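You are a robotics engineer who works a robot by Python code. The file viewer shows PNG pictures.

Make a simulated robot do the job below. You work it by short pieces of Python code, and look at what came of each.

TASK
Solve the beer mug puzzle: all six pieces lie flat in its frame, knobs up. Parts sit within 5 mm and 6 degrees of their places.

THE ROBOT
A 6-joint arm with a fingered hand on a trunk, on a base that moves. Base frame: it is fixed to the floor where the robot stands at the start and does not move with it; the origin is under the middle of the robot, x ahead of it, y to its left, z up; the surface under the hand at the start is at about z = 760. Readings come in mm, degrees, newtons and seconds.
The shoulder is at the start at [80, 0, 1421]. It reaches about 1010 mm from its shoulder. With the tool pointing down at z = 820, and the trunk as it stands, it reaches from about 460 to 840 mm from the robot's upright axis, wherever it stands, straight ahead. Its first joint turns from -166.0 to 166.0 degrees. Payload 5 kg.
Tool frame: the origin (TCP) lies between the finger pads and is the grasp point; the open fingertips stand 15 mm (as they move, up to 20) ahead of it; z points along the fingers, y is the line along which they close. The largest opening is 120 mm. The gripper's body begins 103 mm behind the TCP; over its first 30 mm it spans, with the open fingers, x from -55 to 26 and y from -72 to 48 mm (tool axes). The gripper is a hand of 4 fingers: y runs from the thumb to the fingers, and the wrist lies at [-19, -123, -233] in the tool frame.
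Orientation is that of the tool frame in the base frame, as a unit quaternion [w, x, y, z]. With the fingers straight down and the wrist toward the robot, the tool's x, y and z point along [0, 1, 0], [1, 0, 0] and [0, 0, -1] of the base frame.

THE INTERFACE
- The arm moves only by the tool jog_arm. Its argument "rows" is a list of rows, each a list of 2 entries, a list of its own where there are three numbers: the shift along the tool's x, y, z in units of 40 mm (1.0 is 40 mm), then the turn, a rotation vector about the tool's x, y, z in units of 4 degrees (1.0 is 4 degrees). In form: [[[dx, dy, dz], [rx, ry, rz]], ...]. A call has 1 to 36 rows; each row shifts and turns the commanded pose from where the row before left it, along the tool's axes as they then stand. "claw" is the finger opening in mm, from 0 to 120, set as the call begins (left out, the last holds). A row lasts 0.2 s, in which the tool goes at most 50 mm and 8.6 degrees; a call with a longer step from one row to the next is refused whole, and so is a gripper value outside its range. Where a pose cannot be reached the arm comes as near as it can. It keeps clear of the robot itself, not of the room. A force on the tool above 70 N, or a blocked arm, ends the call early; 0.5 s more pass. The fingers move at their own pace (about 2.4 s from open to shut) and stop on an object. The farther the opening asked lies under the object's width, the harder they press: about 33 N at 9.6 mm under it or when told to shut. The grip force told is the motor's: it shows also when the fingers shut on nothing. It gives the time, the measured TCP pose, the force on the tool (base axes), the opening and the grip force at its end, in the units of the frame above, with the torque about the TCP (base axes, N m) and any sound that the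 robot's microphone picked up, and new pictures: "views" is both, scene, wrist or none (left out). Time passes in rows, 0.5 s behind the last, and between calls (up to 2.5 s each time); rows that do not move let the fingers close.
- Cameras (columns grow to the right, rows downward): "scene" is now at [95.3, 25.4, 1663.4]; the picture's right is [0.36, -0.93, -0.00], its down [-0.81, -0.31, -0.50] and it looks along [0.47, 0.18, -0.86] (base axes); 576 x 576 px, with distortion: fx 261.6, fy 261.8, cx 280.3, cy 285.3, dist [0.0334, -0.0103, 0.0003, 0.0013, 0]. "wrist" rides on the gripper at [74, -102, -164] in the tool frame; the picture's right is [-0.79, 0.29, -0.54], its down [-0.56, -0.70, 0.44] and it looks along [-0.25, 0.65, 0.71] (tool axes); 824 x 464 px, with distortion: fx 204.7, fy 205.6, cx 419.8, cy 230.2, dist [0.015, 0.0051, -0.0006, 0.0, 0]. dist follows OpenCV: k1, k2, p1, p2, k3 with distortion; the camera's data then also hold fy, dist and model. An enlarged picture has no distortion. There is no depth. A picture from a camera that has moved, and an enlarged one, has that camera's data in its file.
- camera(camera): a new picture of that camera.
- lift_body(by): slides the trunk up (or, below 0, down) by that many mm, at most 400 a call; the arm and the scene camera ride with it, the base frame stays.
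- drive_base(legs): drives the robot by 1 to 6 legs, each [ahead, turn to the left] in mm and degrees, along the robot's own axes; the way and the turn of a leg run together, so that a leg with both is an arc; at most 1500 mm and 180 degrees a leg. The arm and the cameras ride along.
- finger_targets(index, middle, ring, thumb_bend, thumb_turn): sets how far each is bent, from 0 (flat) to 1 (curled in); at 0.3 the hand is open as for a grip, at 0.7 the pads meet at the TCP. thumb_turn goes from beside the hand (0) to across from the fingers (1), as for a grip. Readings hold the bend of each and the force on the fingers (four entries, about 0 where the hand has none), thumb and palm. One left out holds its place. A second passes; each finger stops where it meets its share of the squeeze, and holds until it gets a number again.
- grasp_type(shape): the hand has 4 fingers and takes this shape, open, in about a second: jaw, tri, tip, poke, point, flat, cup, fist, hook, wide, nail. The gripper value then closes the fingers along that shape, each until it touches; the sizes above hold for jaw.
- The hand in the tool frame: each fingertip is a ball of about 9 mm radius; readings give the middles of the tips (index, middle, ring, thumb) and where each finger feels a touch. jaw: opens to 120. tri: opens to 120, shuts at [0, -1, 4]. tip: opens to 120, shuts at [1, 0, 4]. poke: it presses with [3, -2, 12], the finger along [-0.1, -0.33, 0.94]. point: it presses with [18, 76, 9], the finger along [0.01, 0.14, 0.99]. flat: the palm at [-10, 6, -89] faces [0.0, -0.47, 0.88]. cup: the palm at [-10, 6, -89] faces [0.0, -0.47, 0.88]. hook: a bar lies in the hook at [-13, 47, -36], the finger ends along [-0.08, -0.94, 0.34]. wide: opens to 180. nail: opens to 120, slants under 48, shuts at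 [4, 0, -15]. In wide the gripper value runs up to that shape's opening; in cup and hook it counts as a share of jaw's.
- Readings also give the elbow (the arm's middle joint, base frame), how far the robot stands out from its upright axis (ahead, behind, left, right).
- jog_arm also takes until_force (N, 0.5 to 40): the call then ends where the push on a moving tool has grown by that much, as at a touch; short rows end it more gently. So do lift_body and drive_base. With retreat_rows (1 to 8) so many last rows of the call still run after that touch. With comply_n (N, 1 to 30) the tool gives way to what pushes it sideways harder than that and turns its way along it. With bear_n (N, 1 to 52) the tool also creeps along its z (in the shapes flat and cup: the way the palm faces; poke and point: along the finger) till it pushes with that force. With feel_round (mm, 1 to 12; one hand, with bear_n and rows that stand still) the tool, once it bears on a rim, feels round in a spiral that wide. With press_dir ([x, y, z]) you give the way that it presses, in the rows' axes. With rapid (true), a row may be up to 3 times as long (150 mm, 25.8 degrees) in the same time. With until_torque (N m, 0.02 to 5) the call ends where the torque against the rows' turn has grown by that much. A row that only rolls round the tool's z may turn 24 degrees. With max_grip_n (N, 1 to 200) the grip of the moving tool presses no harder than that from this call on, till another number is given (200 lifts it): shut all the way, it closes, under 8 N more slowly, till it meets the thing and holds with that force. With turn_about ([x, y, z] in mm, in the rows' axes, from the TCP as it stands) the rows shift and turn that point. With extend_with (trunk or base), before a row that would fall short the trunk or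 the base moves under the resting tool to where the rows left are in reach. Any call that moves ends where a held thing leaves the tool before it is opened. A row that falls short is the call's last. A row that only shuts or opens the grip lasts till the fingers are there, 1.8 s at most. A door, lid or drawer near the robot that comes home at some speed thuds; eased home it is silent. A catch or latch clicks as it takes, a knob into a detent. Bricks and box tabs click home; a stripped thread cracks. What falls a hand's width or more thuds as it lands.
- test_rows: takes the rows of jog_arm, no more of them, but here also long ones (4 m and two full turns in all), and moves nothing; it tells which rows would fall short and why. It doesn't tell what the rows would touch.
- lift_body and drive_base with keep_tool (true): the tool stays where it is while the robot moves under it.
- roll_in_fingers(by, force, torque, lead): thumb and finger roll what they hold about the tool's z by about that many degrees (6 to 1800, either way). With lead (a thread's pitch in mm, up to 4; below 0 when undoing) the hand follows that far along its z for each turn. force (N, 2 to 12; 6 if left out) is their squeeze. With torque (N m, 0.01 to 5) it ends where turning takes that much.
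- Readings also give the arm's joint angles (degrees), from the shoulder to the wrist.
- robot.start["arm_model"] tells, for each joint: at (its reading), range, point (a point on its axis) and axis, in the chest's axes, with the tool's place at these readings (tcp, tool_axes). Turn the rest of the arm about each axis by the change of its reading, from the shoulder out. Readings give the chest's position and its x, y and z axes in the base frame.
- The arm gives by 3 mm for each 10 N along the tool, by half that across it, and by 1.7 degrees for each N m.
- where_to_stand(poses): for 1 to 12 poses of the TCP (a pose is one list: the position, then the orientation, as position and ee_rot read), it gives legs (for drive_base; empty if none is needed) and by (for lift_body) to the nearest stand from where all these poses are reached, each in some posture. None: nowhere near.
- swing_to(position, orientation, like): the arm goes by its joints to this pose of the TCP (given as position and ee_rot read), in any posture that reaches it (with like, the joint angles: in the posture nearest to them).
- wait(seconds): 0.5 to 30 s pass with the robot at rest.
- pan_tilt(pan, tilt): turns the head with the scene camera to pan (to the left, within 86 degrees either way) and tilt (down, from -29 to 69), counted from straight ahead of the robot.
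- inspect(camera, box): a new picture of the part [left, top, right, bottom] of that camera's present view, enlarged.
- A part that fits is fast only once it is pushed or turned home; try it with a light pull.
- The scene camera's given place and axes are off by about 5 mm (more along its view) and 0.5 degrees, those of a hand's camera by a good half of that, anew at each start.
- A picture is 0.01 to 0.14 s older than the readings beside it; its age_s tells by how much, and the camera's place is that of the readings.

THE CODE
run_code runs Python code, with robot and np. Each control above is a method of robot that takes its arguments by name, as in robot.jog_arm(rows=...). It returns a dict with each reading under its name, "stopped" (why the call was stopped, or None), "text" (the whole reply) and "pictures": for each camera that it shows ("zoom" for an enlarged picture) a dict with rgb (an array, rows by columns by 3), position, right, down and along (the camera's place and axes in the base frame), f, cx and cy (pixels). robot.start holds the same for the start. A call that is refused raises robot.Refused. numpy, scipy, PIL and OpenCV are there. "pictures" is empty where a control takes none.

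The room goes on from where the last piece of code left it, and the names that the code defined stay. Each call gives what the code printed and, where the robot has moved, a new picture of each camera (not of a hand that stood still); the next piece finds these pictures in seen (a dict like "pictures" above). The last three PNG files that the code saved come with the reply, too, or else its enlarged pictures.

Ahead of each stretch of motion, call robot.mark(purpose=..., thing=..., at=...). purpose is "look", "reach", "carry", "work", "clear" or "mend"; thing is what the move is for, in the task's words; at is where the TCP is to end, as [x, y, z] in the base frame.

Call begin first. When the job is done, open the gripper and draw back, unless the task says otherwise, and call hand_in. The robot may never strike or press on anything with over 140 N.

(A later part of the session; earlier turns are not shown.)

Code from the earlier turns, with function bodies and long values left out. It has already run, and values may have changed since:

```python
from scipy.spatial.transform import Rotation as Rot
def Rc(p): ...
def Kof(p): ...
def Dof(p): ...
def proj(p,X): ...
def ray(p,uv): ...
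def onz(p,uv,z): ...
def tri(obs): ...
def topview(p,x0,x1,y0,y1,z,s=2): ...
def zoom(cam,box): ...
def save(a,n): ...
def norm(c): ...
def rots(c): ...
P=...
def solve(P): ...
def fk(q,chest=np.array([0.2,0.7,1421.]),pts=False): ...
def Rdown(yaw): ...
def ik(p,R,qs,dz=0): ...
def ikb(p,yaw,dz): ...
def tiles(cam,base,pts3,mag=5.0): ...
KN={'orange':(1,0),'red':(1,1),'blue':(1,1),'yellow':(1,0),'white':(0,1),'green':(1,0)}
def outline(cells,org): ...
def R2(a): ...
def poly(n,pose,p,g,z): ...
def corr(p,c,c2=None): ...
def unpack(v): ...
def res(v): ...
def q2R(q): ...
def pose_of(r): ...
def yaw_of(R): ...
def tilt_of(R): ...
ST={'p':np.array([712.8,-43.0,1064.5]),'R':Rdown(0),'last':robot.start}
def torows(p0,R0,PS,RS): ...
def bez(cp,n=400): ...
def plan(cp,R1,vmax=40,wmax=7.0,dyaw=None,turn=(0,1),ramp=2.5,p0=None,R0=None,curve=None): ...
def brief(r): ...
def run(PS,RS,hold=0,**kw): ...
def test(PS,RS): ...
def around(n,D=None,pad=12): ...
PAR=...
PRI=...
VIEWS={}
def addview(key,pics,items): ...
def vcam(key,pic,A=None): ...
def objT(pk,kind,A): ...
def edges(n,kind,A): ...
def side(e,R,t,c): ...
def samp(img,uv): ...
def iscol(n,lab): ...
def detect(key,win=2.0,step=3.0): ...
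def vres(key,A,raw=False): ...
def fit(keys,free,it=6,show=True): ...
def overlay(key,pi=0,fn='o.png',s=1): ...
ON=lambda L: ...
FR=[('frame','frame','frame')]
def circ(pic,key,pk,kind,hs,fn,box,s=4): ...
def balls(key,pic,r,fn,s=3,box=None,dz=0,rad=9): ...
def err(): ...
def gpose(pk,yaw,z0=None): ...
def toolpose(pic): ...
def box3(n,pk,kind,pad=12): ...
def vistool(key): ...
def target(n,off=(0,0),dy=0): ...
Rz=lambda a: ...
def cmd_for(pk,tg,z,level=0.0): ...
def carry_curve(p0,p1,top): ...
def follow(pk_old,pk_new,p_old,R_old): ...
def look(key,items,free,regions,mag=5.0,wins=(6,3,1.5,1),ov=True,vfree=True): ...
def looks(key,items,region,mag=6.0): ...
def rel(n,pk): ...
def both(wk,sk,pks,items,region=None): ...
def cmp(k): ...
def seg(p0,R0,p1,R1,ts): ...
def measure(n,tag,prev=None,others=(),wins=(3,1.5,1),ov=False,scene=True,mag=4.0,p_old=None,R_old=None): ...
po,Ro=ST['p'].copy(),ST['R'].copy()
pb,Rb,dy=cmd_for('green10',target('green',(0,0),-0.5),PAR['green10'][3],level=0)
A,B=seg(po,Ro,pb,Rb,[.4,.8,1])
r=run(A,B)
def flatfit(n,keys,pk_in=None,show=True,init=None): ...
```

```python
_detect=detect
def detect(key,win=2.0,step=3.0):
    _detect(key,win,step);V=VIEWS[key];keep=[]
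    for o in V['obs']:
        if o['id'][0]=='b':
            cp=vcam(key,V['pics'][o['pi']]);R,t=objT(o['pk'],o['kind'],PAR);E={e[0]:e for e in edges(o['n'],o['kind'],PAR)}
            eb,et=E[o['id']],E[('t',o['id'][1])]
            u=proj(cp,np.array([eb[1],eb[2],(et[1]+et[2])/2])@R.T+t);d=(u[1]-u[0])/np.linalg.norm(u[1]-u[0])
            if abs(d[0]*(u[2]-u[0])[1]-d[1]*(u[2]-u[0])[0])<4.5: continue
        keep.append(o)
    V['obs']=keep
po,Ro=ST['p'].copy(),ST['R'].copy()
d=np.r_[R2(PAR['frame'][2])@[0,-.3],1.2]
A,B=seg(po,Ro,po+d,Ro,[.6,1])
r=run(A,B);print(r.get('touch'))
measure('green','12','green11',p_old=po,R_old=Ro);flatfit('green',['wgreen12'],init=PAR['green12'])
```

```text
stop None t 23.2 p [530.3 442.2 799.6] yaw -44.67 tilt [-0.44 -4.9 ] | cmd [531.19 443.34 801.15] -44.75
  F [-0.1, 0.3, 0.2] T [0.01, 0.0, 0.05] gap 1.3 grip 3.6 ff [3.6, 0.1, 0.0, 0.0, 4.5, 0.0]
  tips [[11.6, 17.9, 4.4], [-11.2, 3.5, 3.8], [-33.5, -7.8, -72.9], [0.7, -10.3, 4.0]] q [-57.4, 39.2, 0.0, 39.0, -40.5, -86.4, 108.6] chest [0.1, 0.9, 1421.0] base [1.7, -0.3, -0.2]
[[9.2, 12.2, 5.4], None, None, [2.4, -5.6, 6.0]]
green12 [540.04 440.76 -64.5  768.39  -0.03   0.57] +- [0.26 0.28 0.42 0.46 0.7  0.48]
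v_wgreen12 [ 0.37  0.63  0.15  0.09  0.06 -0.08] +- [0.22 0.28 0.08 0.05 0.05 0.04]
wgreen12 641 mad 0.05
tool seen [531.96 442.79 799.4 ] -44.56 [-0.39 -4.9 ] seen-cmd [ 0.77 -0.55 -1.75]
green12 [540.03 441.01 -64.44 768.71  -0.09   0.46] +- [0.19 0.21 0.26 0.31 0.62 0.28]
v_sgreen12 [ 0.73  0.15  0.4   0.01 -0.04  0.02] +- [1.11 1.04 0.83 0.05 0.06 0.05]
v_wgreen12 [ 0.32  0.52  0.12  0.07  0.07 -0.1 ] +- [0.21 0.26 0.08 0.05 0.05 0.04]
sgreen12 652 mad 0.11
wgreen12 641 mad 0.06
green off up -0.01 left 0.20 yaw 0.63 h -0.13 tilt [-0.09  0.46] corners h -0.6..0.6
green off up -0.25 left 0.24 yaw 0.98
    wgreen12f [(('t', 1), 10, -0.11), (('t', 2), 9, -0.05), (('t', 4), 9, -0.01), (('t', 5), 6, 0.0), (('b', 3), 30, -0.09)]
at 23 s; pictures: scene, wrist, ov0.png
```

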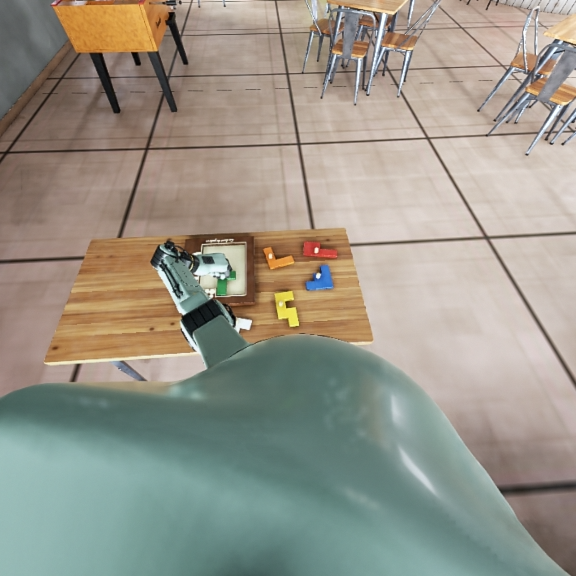

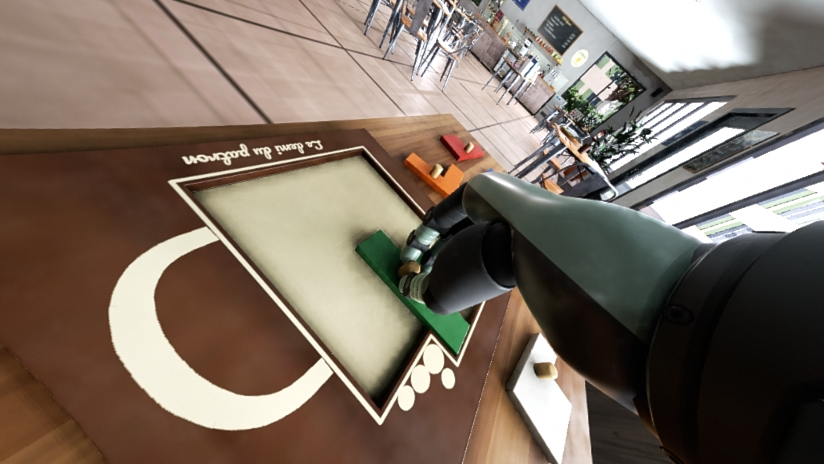

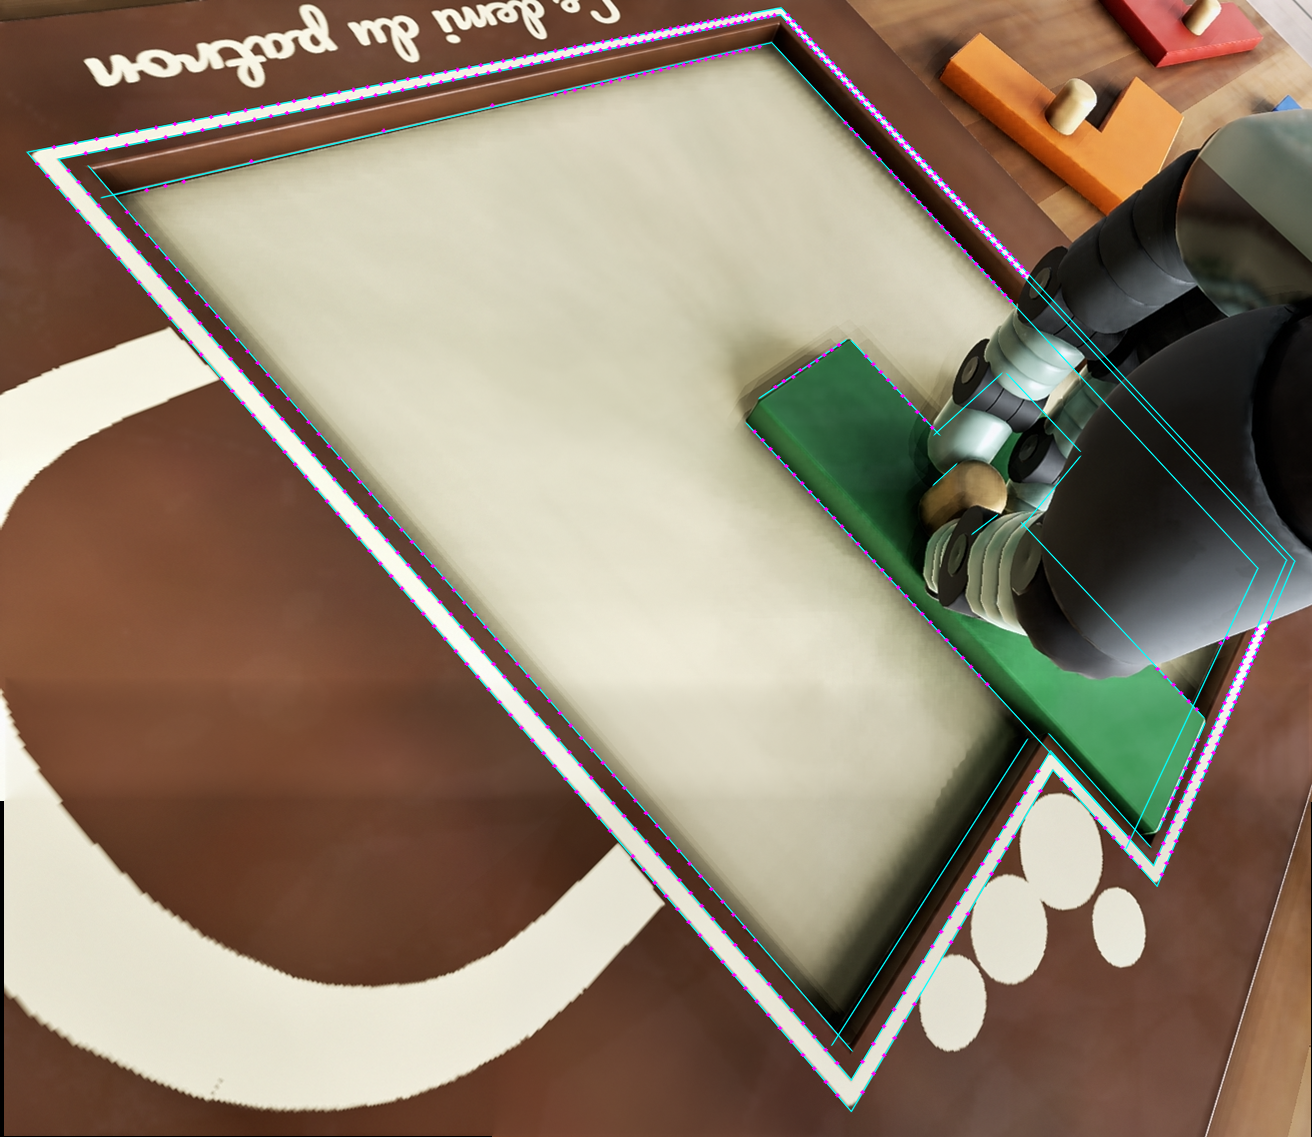

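```python
po,Ro=ST['p'].copy(),ST['R'].copy()
PAR['green12']=np.r_[PAR['green_in'],PAR['zb'][0],0,0]
pb,Rb,dy=cmd_for('green12',target('green',(0,0)),PAR['zb'][0]+1.5,level=0)
A,B=seg(po,Ro,pb,Rb,[.3,.7,1]);A[0][2]=po[2]+1.2;A[1][2]=pb[2]
r=run(A,B);print(r.get('touch'))
measure('green','13','green12',p_old=po,R_old=Ro);flatfit('green',['wgreen13'],init=PAR['green13'])
```

```text
stop None t 23.9 p [532.1 441.  802.1] yaw -45.40 tilt [-0.38 -5.11] | cmd [531.55 443.37 802.65] -45.73
  F [0.4, 0.0, 0.2] T [-0.03, -0.03, 0.01] gap 1.3 grip 3.3 ff [3.3, 0.0, 0.0, 0.0, 3.6, 0.0]
  tips [[11.6, 17.9, 4.4], [-11.2, 3.5, 3.8], [-33.5, -7.8, -72.9], [-0.1, -11.7, 3.9]] q [-57.4, 39.3, 0.0, 39.2, -40.5, -86.9, 109.2] chest [0.1, 0.9, 1421.0] base [1.7, -0.3, -0.2]
[[8.8, 11.8, 4.4], None, None, [1.8, -2.6, 4.0]]
green13 [540.69 440.47 -65.88 770.26   0.8   -0.64] +- [0.26 0.29 0.42 0.48 0.7  0.47]
v_wgreen13 [ 0.94  0.9  -0.69  0.08  0.07 -0.02] +- [0.22 0.28 0.08 0.05 0.05 0.04]
wgreen13 645 mad 0.05
tool seen [532.38 442.05 801.35] -45.37 [-0.35 -5.17] seen-cmd [ 0.83 -1.32 -1.3 ]
green13 [540.73 440.66 -65.94 770.48   0.7   -0.62] +- [0.2  0.21 0.26 0.31 0.61 0.29]
v_sgreen13 [ 0.53  0.15  0.11  0.01 -0.02  0.  ] +- [1.1  1.03 0.82 0.05 0.06 0.05]
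v_wgreen13 [ 0.88  0.78 -0.72  0.06  0.08 -0.03] +- [0.21 0.27 0.08 0.05 0.05 0.04]
sgreen13 652 mad 0.10
wgreen13 645 mad 0.06
green off up 0.48 left -0.41 yaw -0.86 h 1.64 tilt [ 0.7  -0.62] corners h 0.2..2.6
green off up 0.38 left -1.56 yaw -1.49
    wgreen13f [(('t', 1), 10, 0.07), (('t', 2), 9, 0.26), (('t', 4), 9, 0.17), (('t', 5), 6, 0.01), (('b', 3), 32, 0.05)]
at 24 s; pictures: scene, wrist, ov0.png
```

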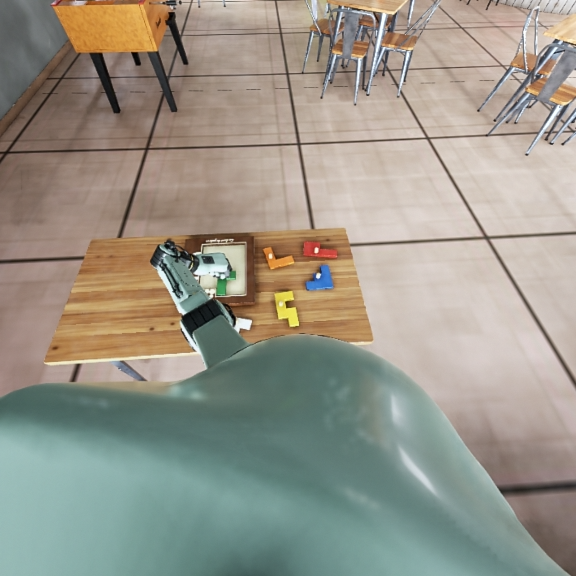

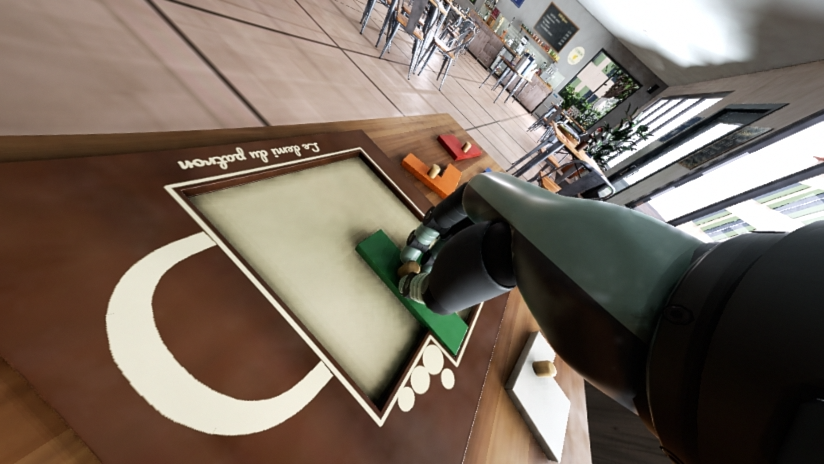

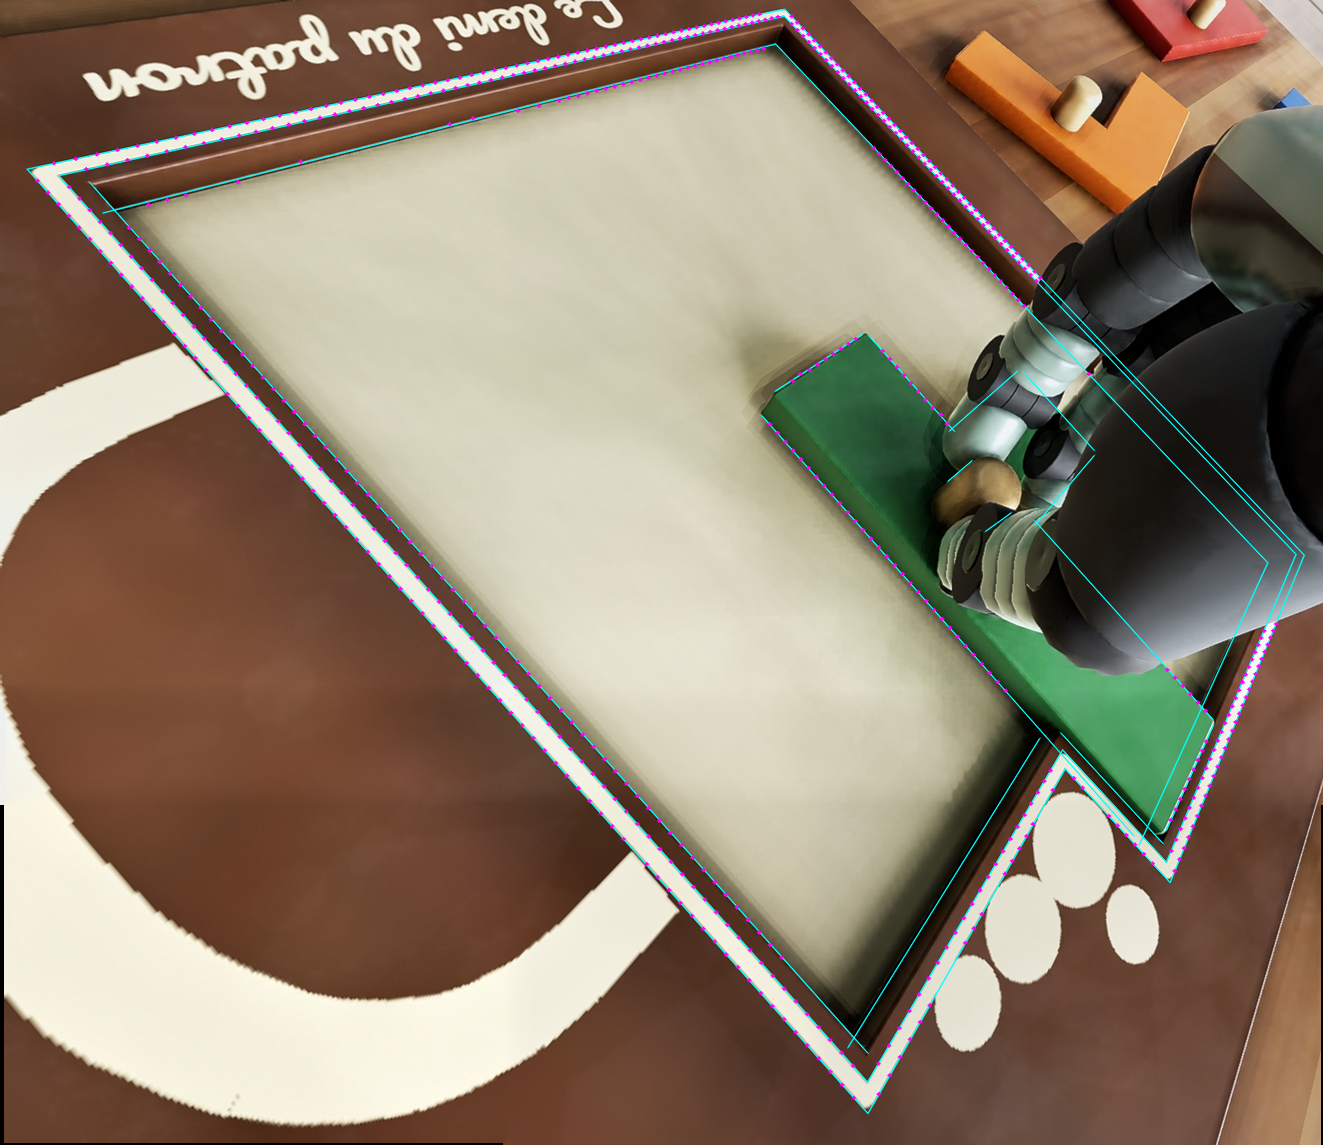

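```python
po,Ro=ST['p'].copy(),ST['R'].copy()
d=np.r_[R2(PAR['frame'][2])@[-.4,.1],-2.0]
A,B=seg(po,Ro,po+d,Ro,[.35,.75,1])
r=run(A,B);print(r.get('touch'))
measure('green','14','green13',p_old=po,R_old=Ro);flatfit('green',['wgreen14'],init=PAR['green14'])
```

```text
stop None t 24.6 p [531.7 441.7 800.3] yaw -45.40 tilt [-0.38 -5.11] | cmd [531.15 443.29 800.65] -45.73
  F [-0.2, 0.4, -0.2] T [0.01, 0.04, 0.03] gap 1.3 grip 2.7 ff [3.3, 0.0, 0.0, 0.0, 3.8, 0.0]
  tips [[11.6, 17.9, 4.4], [-11.2, 3.5, 3.8], [-33.5, -7.8, -72.9], [-0.1, -11.7, 3.9]] q [-57.4, 39.5, 0.0, 38.4, -40.6, -86.5, 109.5] chest [0.3, 1.0, 1421.0] base [1.7, -0.3, -0.2]
[[8.6, 12.2, 5.2], None, None, [2.4, -3.3, 3.8]]
green14 [540.51 440.11 -66.06 768.39   0.01   0.4 ] +- [0.25 0.28 0.42 0.45 0.71 0.47]
v_wgreen14 [-1.19 -0.59 -0.67  0.09  0.07 -0.04] +- [0.22 0.28 0.08 0.05 0.05 0.04]
wgreen14 647 mad 0.05
tool seen [532.56 442.04 799.52] -45.40 [-0.4  -5.15] seen-cmd [ 1.41 -1.25 -1.14]
green14 [540.6  440.31 -66.16 768.65  -0.3    0.38] +- [0.19 0.21 0.26 0.3  0.62 0.29]
v_sgreen14 [ 0.7   0.12  0.33  0.01 -0.03  0.02] +- [1.11 1.03 0.83 0.05 0.06 0.05]
v_wgreen14 [-1.25 -0.71 -0.71  0.07  0.08 -0.05] +- [0.21 0.26 0.08 0.05 0.05 0.04]
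sgreen14 647 mad 0.10
wgreen14 646 mad 0.05
green off up 0.22 left -0.67 yaw -1.09 h -0.18 tilt [-0.3   0.38] corners h -0.7..0.6
green off up 0.04 left -0.53 yaw -0.75
    wgreen14f [(('t', 1), 9, -0.1), (('t', 2), 9, 0.01), (('t', 4), 9, -0.01), (('t', 5), 6, 0.03), (('b', 3), 29, -0.08)]
at 25 s; pictures: scene, wrist, ov0.png
```

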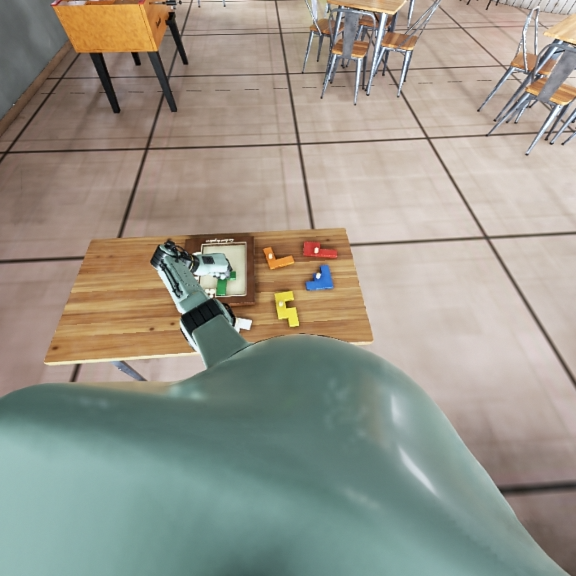

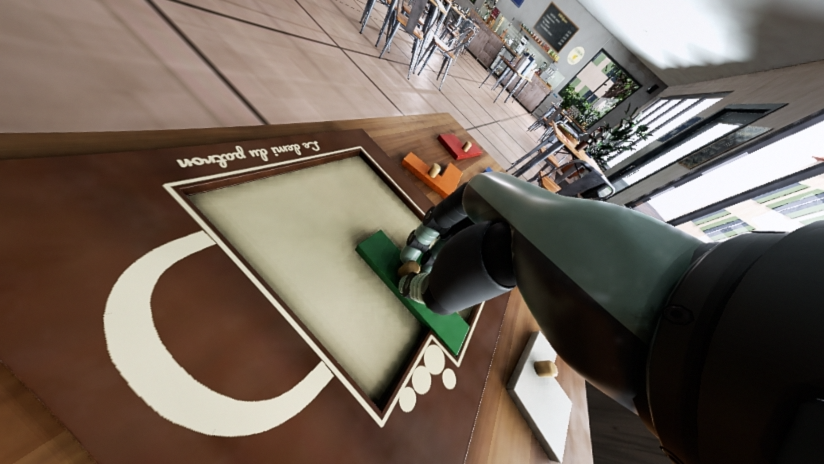

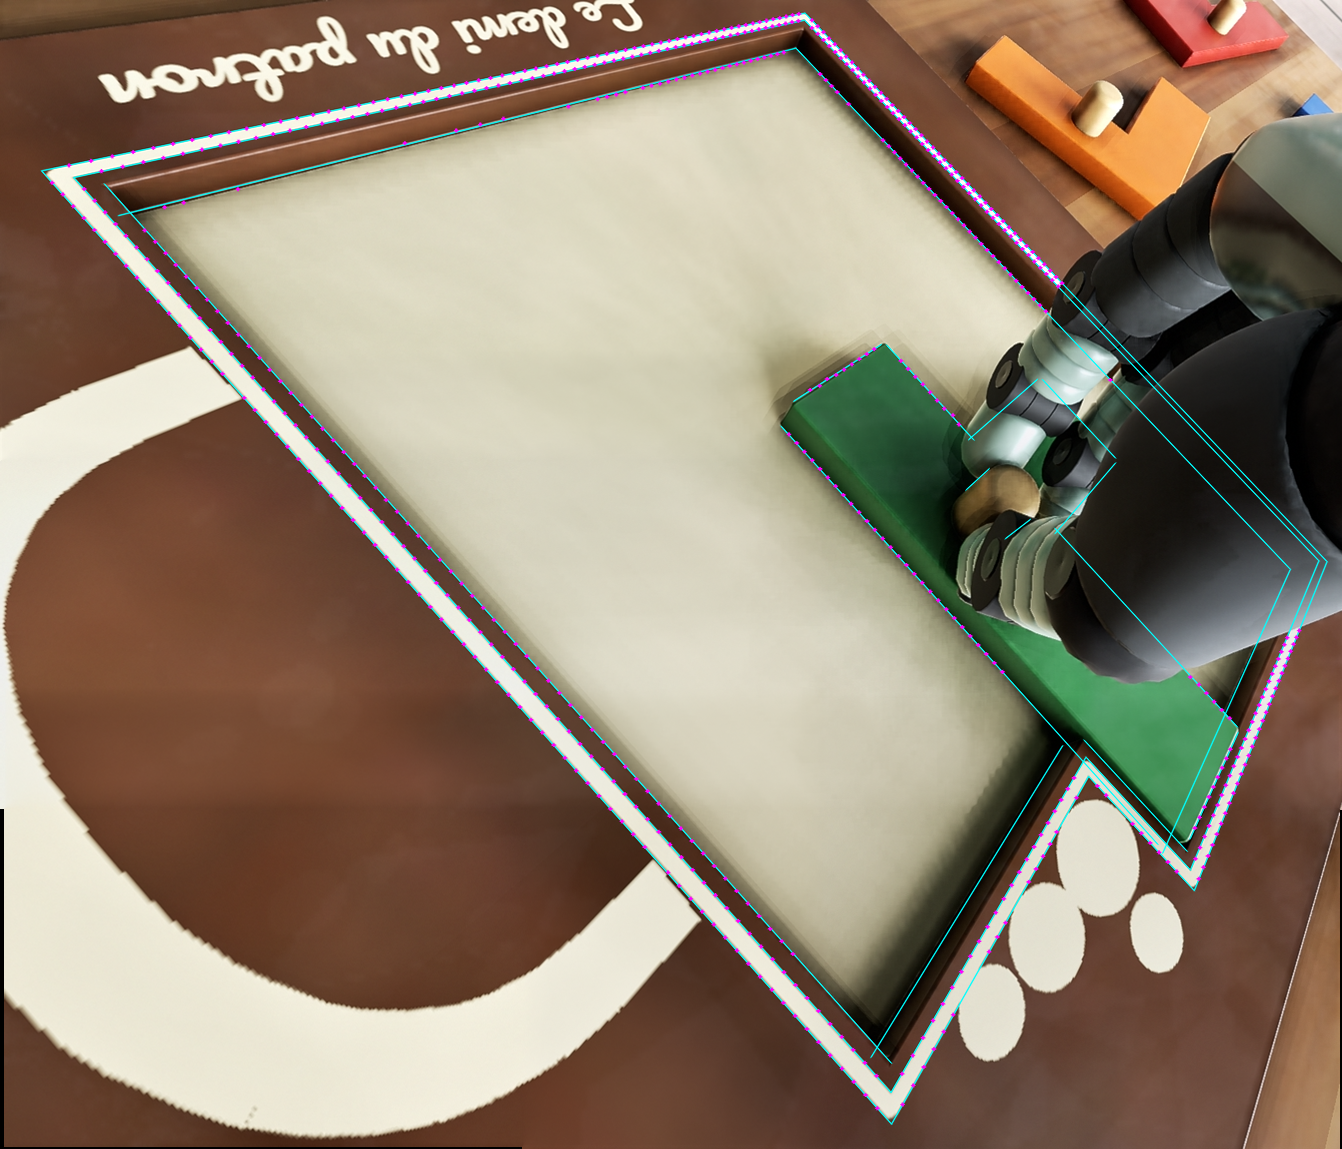

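```python
po,Ro=ST['p'].copy(),ST['R'].copy()
PAR['green14']=np.r_[PAR['green_in'],PAR['zb'][0],0,0]
pb,Rb,dy=cmd_for('green14',target('green',(0.3,0.35),-0.2),PAR['zb'][0]+0.2,level=0)
A,B=seg(po,Ro,pb,Rb,[.5,1])
r=run(A,B);print(r.get('touch'))
measure('green','15','green14',p_old=po,R_old=Ro,scene=False);flatfit('green',['wgreen15'],init=PAR['green15'])
```

```text
stop None t 25.3 p [531.7 442.7 800.5] yaw -45.40 tilt [-0.38 -5.11] | cmd [530.99 444.11 800.85] -45.18
  F [0.2, -0.3, 0.2] T [-0.02, -0.03, -0.06] gap 1.5 grip 3.4 ff [3.6, 0.0, 0.1, 0.0, 4.0, 0.1]
  tips [[11.6, 17.9, 4.4], [-11.2, 3.5, 3.8], [-33.5, -7.8, -72.9], [-0.1, -11.7, 3.9]] q [-57.4, 39.8, 0.0, 38.0, -40.6, -86.4, 109.8] chest [0.1, 0.9, 1421.0] base [1.7, -0.3, -0.2]
[[9.4, 11.5, 4.8], None, None, [2.3, -4.1, 4.9]]
green15 [540.38 441.08 -65.6  768.34  -0.17   0.52] +- [0.26 0.27 0.43 0.45 0.7  0.49]
v_wgreen15 [-0.32  0.82 -1.25  0.1   0.13 -0.05] +- [0.22 0.27 0.08 0.05 0.05 0.04]
wgreen15 653 mad 0.05
tool seen [532.31 443.05 799.5 ] -45.40 [-0.39 -5.18] seen-cmd [ 1.32 -1.05 -1.35]
green off up 0.34 left 0.12 yaw -0.53 h -0.49 tilt [-0.17  0.52] corners h -1.0..0.4
green off up 0.23 left 0.43 yaw -0.13
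    wgreen15f [(('t', 1), 10, -0.1), (('t', 2), 9, -0.03), (('t', 4), 9, -0.02), (('t', 5), 6, -0.01), (('b', 3), 30, -0.05)]
at 25 s; pictures: scene, wrist, ov0.png
```

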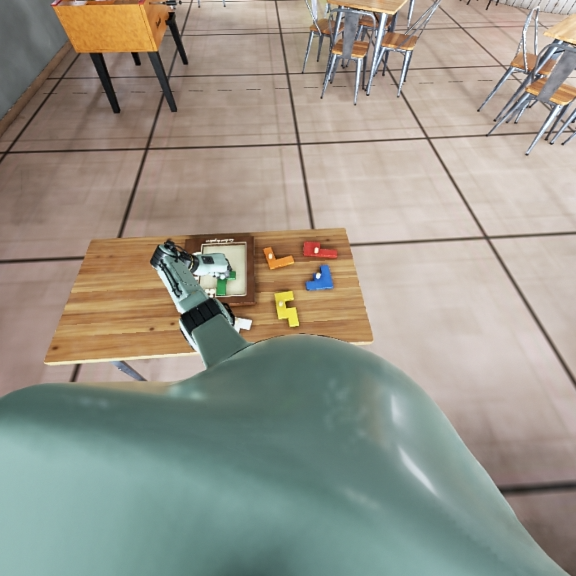

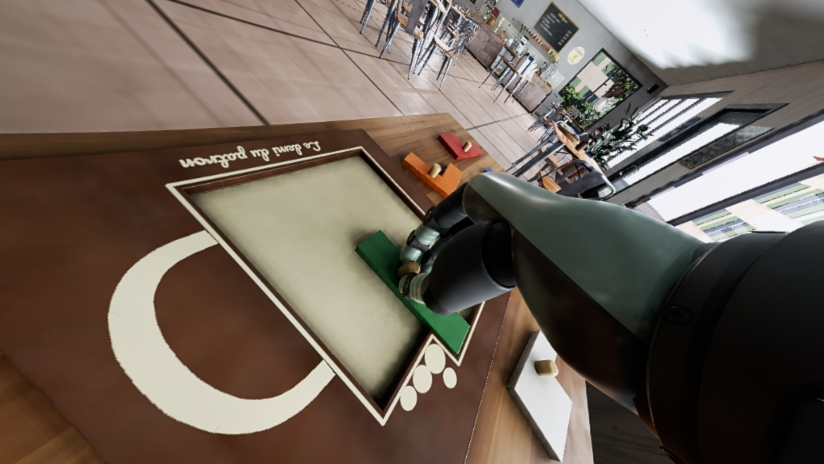

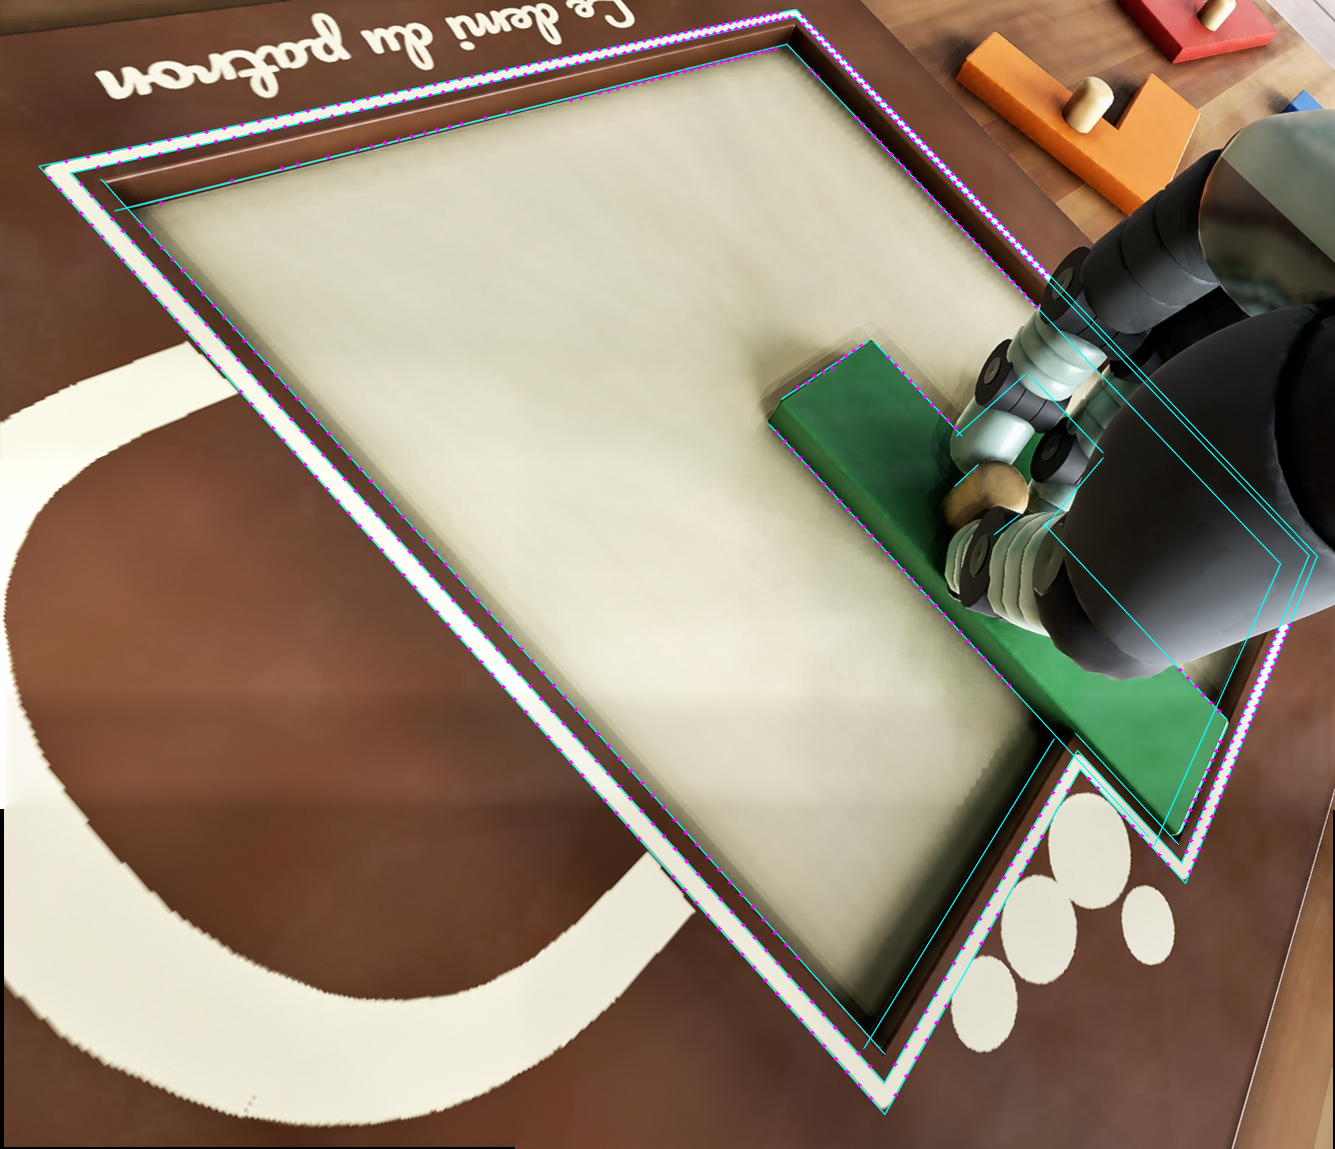

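```python
robot.mark(purpose='clear',thing='green piece',at=[531,444,850])
po,Ro=ST['p'].copy(),ST['R'].copy()
r=run([],[],hold=1,claw=32)
measure('green','16','green15',p_old=po,R_old=Ro,scene=False);flatfit('green',['wgreen16'],init=PAR['green16'])
for dz in(0,-80,-160,-200):
  for n in('white','red','blue','yellow','orange'):
    v=PAR[n];t=target(n);rot=(t[2]-v[2]+180)%360-180
    cm=np.mean([[KN[n][0]-a,KN[n][1]-b] for a,b in P[n]],0)*36;hd=np.degrees(np.arctan2(cm[1],cm[0]))+v[2]
    mid=(np.degrees(np.arctan2(v[1],v[0])+np.arctan2(t[1],t[0]))-rot)/2;hd=(hd-mid+90)%180-90+mid
    s='%s dz %d com %.0f rot %.0f mid %.0f:'%(n,dz,hd,rot,mid)
    for y in (hd,hd+(mid-hd)*.33,hd+(mid-hd)*.66):
        qa,ea=ikb(np.r_[v[:2],787],y,dz);qb,eb=ikb(np.r_[t[:2],800],y+rot,dz)
        s+=' | %.0f lever %.0f '%(y,np.linalg.norm(cm)*abs(np.sin(np.radians(y-hd))))+('q4 %.0f %.0f q6 %.0f %.0f'%(qa[3],qb[3],qa[5],qb[5]) if max(ea,eb)<1 else 'no')
    print(s)
```

```text
stop None t 27.1 p [531.7 442.8 800.5] yaw -45.40 tilt [-0.38 -5.11] | cmd [530.99 444.11 800.85] -45.18
  F [-0.3, -0.1, -1.1] T [-0.03, -0.01, 0.0] gap 31.7 grip 0.1 ff [0.0, 0.1, 0.0, 0.0, 0.0, 0.1]
  tips [[11.7, 25.7, 5.0], [-10.7, 25.3, 5.2], [-32.3, -8.8, -66.1], [0.6, -26.4, 4.2]] q [-57.4, 39.8, 0.0, 38.0, -40.6, -86.4, 109.7] chest [0.2, 1.0, 1421.0] base [1.7, -0.3, -0.2]
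green16 [540.1  441.34 -65.12 768.55   0.6    0.44] +- [0.11 0.22 0.2  0.29 0.64 0.26]
v_wgreen16 [-0.36  0.7  -1.36  0.08  0.11 -0.04] +- [0.23 0.28 0.08 0.05 0.05 0.04]
wgreen16 620 mad 0.06
tool seen [532.28 443.29 799.57] -45.40 [-0.37 -5.17] seen-cmd [ 1.29 -0.82 -1.28]
green off up 0.19 left 0.47 yaw -0.05 h -0.29 tilt [0.6  0.44] corners h -1.0..0.2
green off up 0.27 left 0.61 yaw -0.04
    wgreen16f [(('t', 1), 10, -0.2), (('t', 2), 9, -0.18), (('t', 4), 9, 0.04), (('t', 5), 3, -0.14), (('t', 6), 3, -0.62), (('b', 3), 17, -0.1), (('k', -1), 5, -0.05)]
white dz 0 com -17 rot 105 mid -11: | -17 lever 0 q4 100 53 q6 -88 -62 | -15 lever 1 q4 100 52 q6 -87 -63 | -13 lever 1 q4 101 50 q6 -86 -63
red dz 0 com -10 rot 98 mid -28: | -10 lever 0 q4 39 70 q6 -45 -75 | -16 lever 1 q4 37 73 q6 -46 -73 | -22 lever 3 q4 34 76 q6 -48 -70
blue dz 0 com -108 rot 88 mid -22: | -108 lever 0 no | -79 lever 8 q4 47 50 q6 -88 -57 | -51 lever 14 q4 67 55 q6 -77 -49
yellow dz 0 com 86 rot -5 mid 33: | 86 lever 0 no | 69 lever 7 no | 51 lever 12 q4 99 21 q6 -70 -33
orange dz 0 com -85 rot 166 mid -55: | -85 lever 0 no | -75 lever 4 no | -65 lever 9 no
white dz -80 com -17 rot 105 mid -11: | -17 lever 0 q4 112 68 q6 -99 -75 | -15 lever 1 q4 112 67 q6 -98 -75 | -13 lever 1 q4 113 66 q6 -97 -76
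red dz -80 com -10 rot 98 mid -28: | -10 lever 0 q4 59 83 q6 -60 -87 | -16 lever 1 q4 58 86 q6 -62 -84 | -22 lever 3 q4 56 88 q6 -64 -82
blue dz -80 com -108 rot 88 mid -22: | -108 lever 0 q4 41 51 q6 -107 -80 | -79 lever 8 q4 64 66 q6 -101 -70 | -51 lever 14 q4 80 70 q6 -88 -63
yellow dz -80 com 86 rot -5 mid 33: | 86 lever 0 q4 99 26 q6 -99 -54 | 69 lever 7 q4 105 44 q6 -90 -55 | 51 lever 12 q4 111 50 q6 -82 -55
orange dz -80 com -85 rot 166 mid -55: | -85 lever 0 no | -75 lever 4 no | -65 lever 9 no
white dz -160 com -17 rot 105 mid -11: | -17 lever 0 q4 121 78 q6 -110 -85 | -15 lever 1 q4 122 77 q6 -109 -86 | -13 lever 1 q4 122 76 q6 -108 -86
red dz -160 com -10 rot 98 mid -28: | -10 lever 0 q4 70 92 q6 -73 -97 | -16 lever 1 q4 69 95 q6 -74 -95 | -22 lever 3 q4 68 97 q6 -75 -93
blue dz -160 com -108 rot 88 mid -22: | -108 lever 0 no | -79 lever 8 q4 75 76 q6 -110 -81 | -51 lever 14 q4 90 80 q6 -98 -76
yellow dz -160 com 86 rot -5 mid 33: | 86 lever 0 q4 108 47 q6 -109 -70 | 69 lever 7 q4 115 58 q6 -102 -68 | 51 lever 12 q4 120 63 q6 -95 -68
orange dz -160 com -85 rot 166 mid -55: | -85 lever 0 no | -75 lever 4 q4 28 47 q6 -99 -81 | -65 lever 9 q4 43 35 q6 -100 -82
white dz -200 com -17 rot 105 mid -11: | -17 lever 0 no | -15 lever 1 q4 126 81 q6 -115 -91 | -13 lever 1 q4 126 80 q6 -114 -91
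red dz -200 com -10 rot 98 mid -28: | -10 lever 0 q4 75 95 q6 -78 -102 | -16 lever 1 q4 74 98 q6 -79 -100 | -22 lever 3 q4 72 100 q6 -81 -98
blue dz -200 com -108 rot 88 mid -22: | -108 lever 0 no | -79 lever 8 q4 79 80 q6 -115 -86 | -51 lever 14 q4 93 83 q6 -103 -81
yellow dz -200 com 86 rot -5 mid 33: | 86 lever 0 q4 112 53 q6 -114 -76 | 69 lever 7 q4 118 62 q6 -107 -74 | 51 lever 12 q4 124 67 q6 -101 -73
orange dz -200 com -85 rot 166 mid -55: | -85 lever 0 q4 12 60 q6 -100 -84 | -75 lever 4 q4 38 53 q6 -106 -86 | -65 lever 9 q4 49 43 q6 -105 -88
at 27 s; pictures: scene, wrist, ov0.png
```

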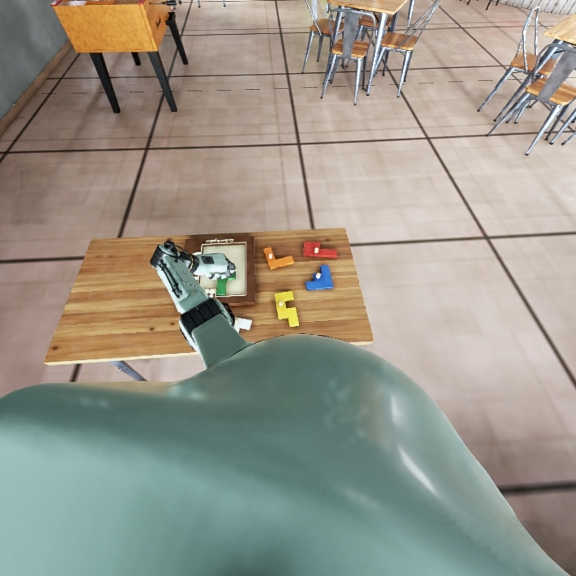

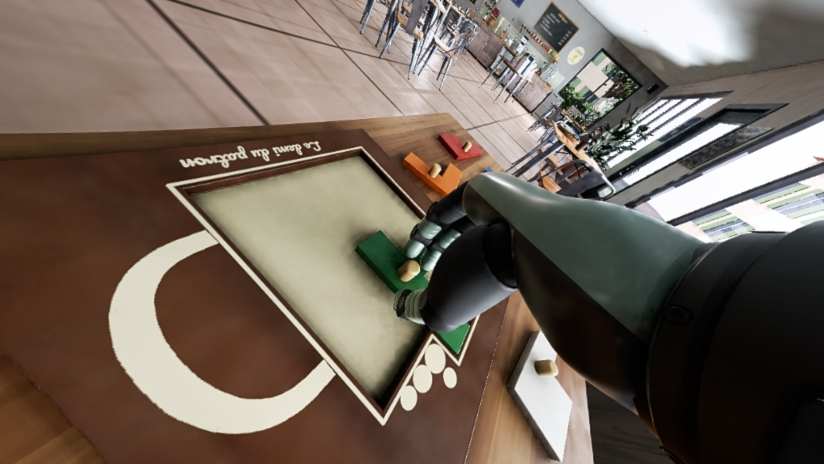

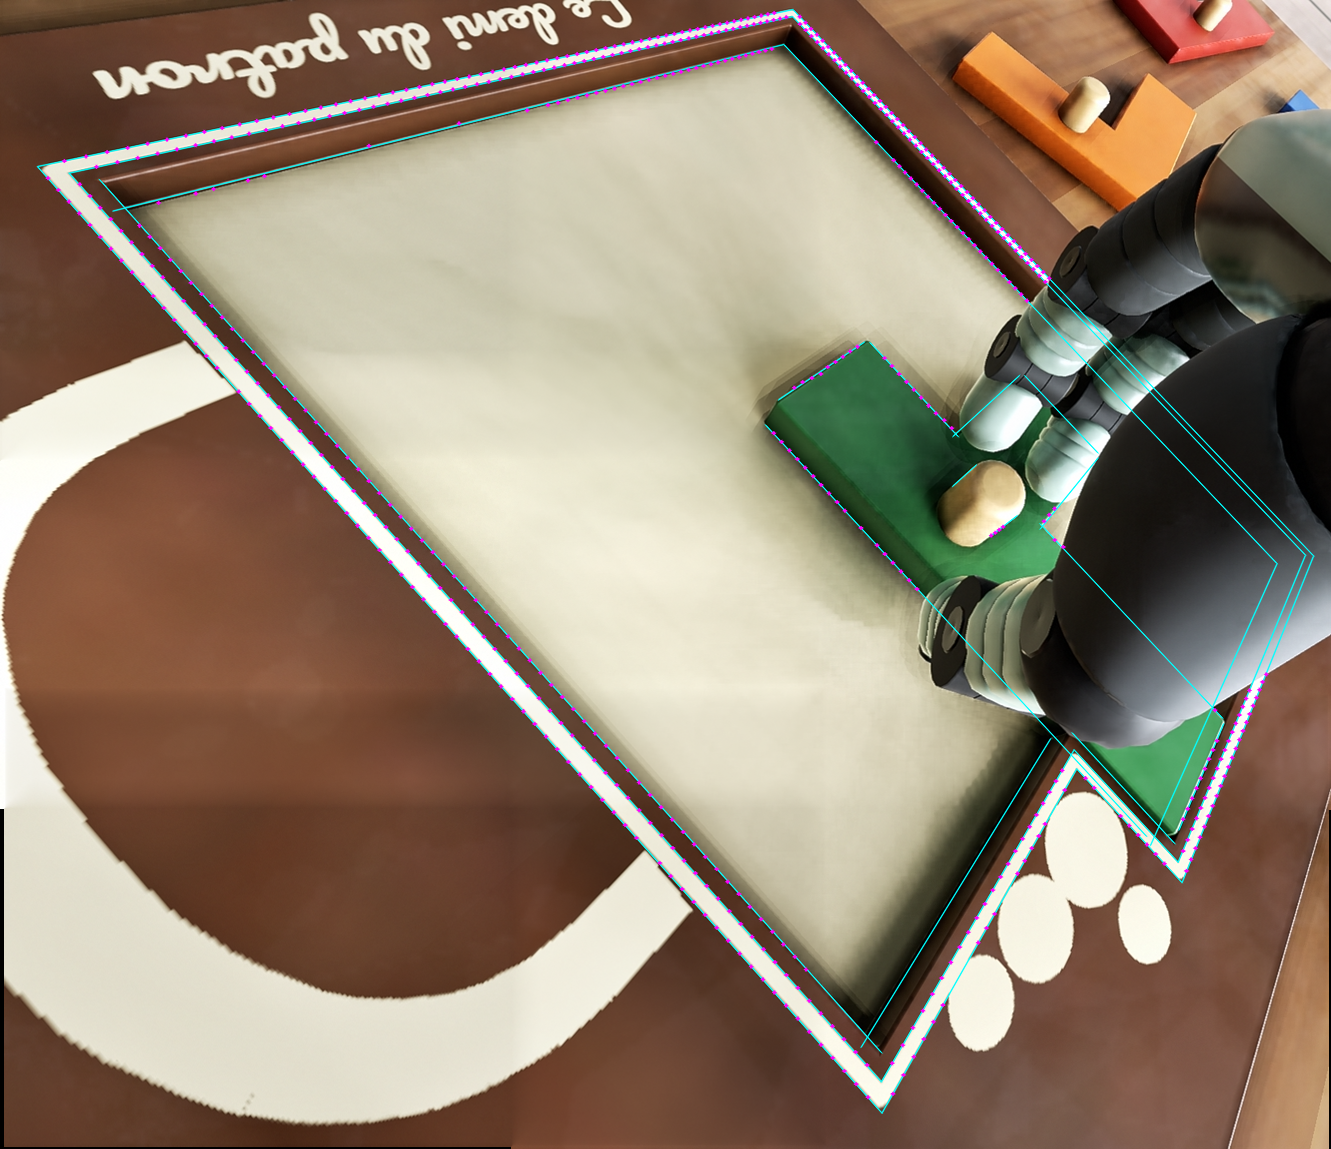

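```python
po=ST['p'].copy()
PS,RS=plan([po+[0,0,30],po+[12,-10,55]],Rdown(-42),vmax=25,turn=(.4,1),ramp=1.5);r=run(PS,RS)
g=np.r_[PAR['red'][:2],PAR['zt'][0]+12+17.5]
robot.mark(purpose='reach',thing='red piece',at=list(map(float,g)))
r=robot.grasp_type(shape='tip');ST['last']=r;brief(r)
h=g+[0,0,28]
PS,RS=plan([ST['p']+[60,-70,20],[h[0]-20,h[1]+20,880],[h[0],h[1],865],h],Rdown(-10),vmax=44,turn=(0,.9),ramp=2.5)
r=run(PS,RS,claw=32,max_grip_n=12)
look('wr1',ON(['red','blue','orange']),[],[[box3('red','red','table')],[box3('orange','orange','table')]],4.0,wins=(4,2,1))
a,b=vistool('wr1');print('knob in tool',b.T@(np.r_[PAR['red'][:2],PAR['zt'][0]+12]-a))
balls('wr1',VIEWS['wr1']['pics'][0],dict(r,position=a,ee_rot=np.roll(Rot.from_matrix(b).as_quat(),1)),'a.png',2)
```

```text
stop None t 28.5 p [543.3 431.8 853.8] yaw -41.84 tilt [-0.1  -0.05] | cmd [542.99 434.11 855.85] -42.00
  F [0.0, 0.3, -0.2] T [0.03, -0.01, -0.02] gap 31.0 grip 0.0 ff [0.0, 0.0, 0.0, 0.0, 0.1, 0.0]
  tips [[12.4, 25.2, 5.5], [-10.7, 25.3, 5.2], [-32.3, -8.8, -66.1], [0.6, -26.4, 4.2]] q [-54.4, 36.5, 0.0, 55.2, -37.1, -95.0, 94.0] chest [0.2, 1.0, 1421.0] base [1.7, -0.3, -0.2]
stop None t 29.4 p [543.1 431.7 853.7] yaw -41.84 tilt [-0.1  -0.05] | cmd [542.99 434.11 855.85] -42.00
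  F [-0.4, 0.2, 0.3] T [0.0, 0.02, 0.0] gap 111.2 grip 0.1 ff [0.0, 0.1, 0.0, 0.0, 0.1, 0.0]
  tips [[1.2, 65.9, 4.3], [-11.8, -2.5, -53.9], [-32.3, -8.8, -66.1], [-0.1, -68.3, 2.4]] q [-54.4, 36.5, 0.0, 55.1, -37.2, -95.0, 94.0] chest [0.1, 1.0, 1421.0] base [1.7, -0.3, -0.2]
stop None t 32.6 p [802.7 121.8 812.7] yaw -9.82 tilt [0.1  0.24] | cmd [801.53 124.56 814.43] -10.00
  F [-0.5, -0.1, 0.3] T [-0.02, -0.03, 0.0] gap 31.8 grip 0.0 ff [0.0, 0.0, 0.0, 0.0, 0.1, 0.1]
  tips [[1.0, 24.3, 4.7], [-11.8, -4.1, -54.8], [-32.7, -8.2, -66.0], [-0.3, -26.8, 2.6]] q [-11.7, 37.3, 0.0, 46.7, -16.5, -50.3, 28.2] chest [0.3, 0.7, 1421.0] base [1.7, -0.3, -0.2]
v_wr1 [-0.27  0.47 -0.42  0.07  0.    0.01] +- [0.28 0.69 0.2  0.15 0.07 0.11]
wr1 131 mad 0.04
tool seen [802.92 123.74 812.7 ] -9.75 [0.18 0.23] seen-cmd [ 1.39 -0.81 -1.73]
knob in tool [ 0.46 -1.31 43.78]
at 33 s; pictures: scene, wrist, ov0.png, ov1.png, a.png
```

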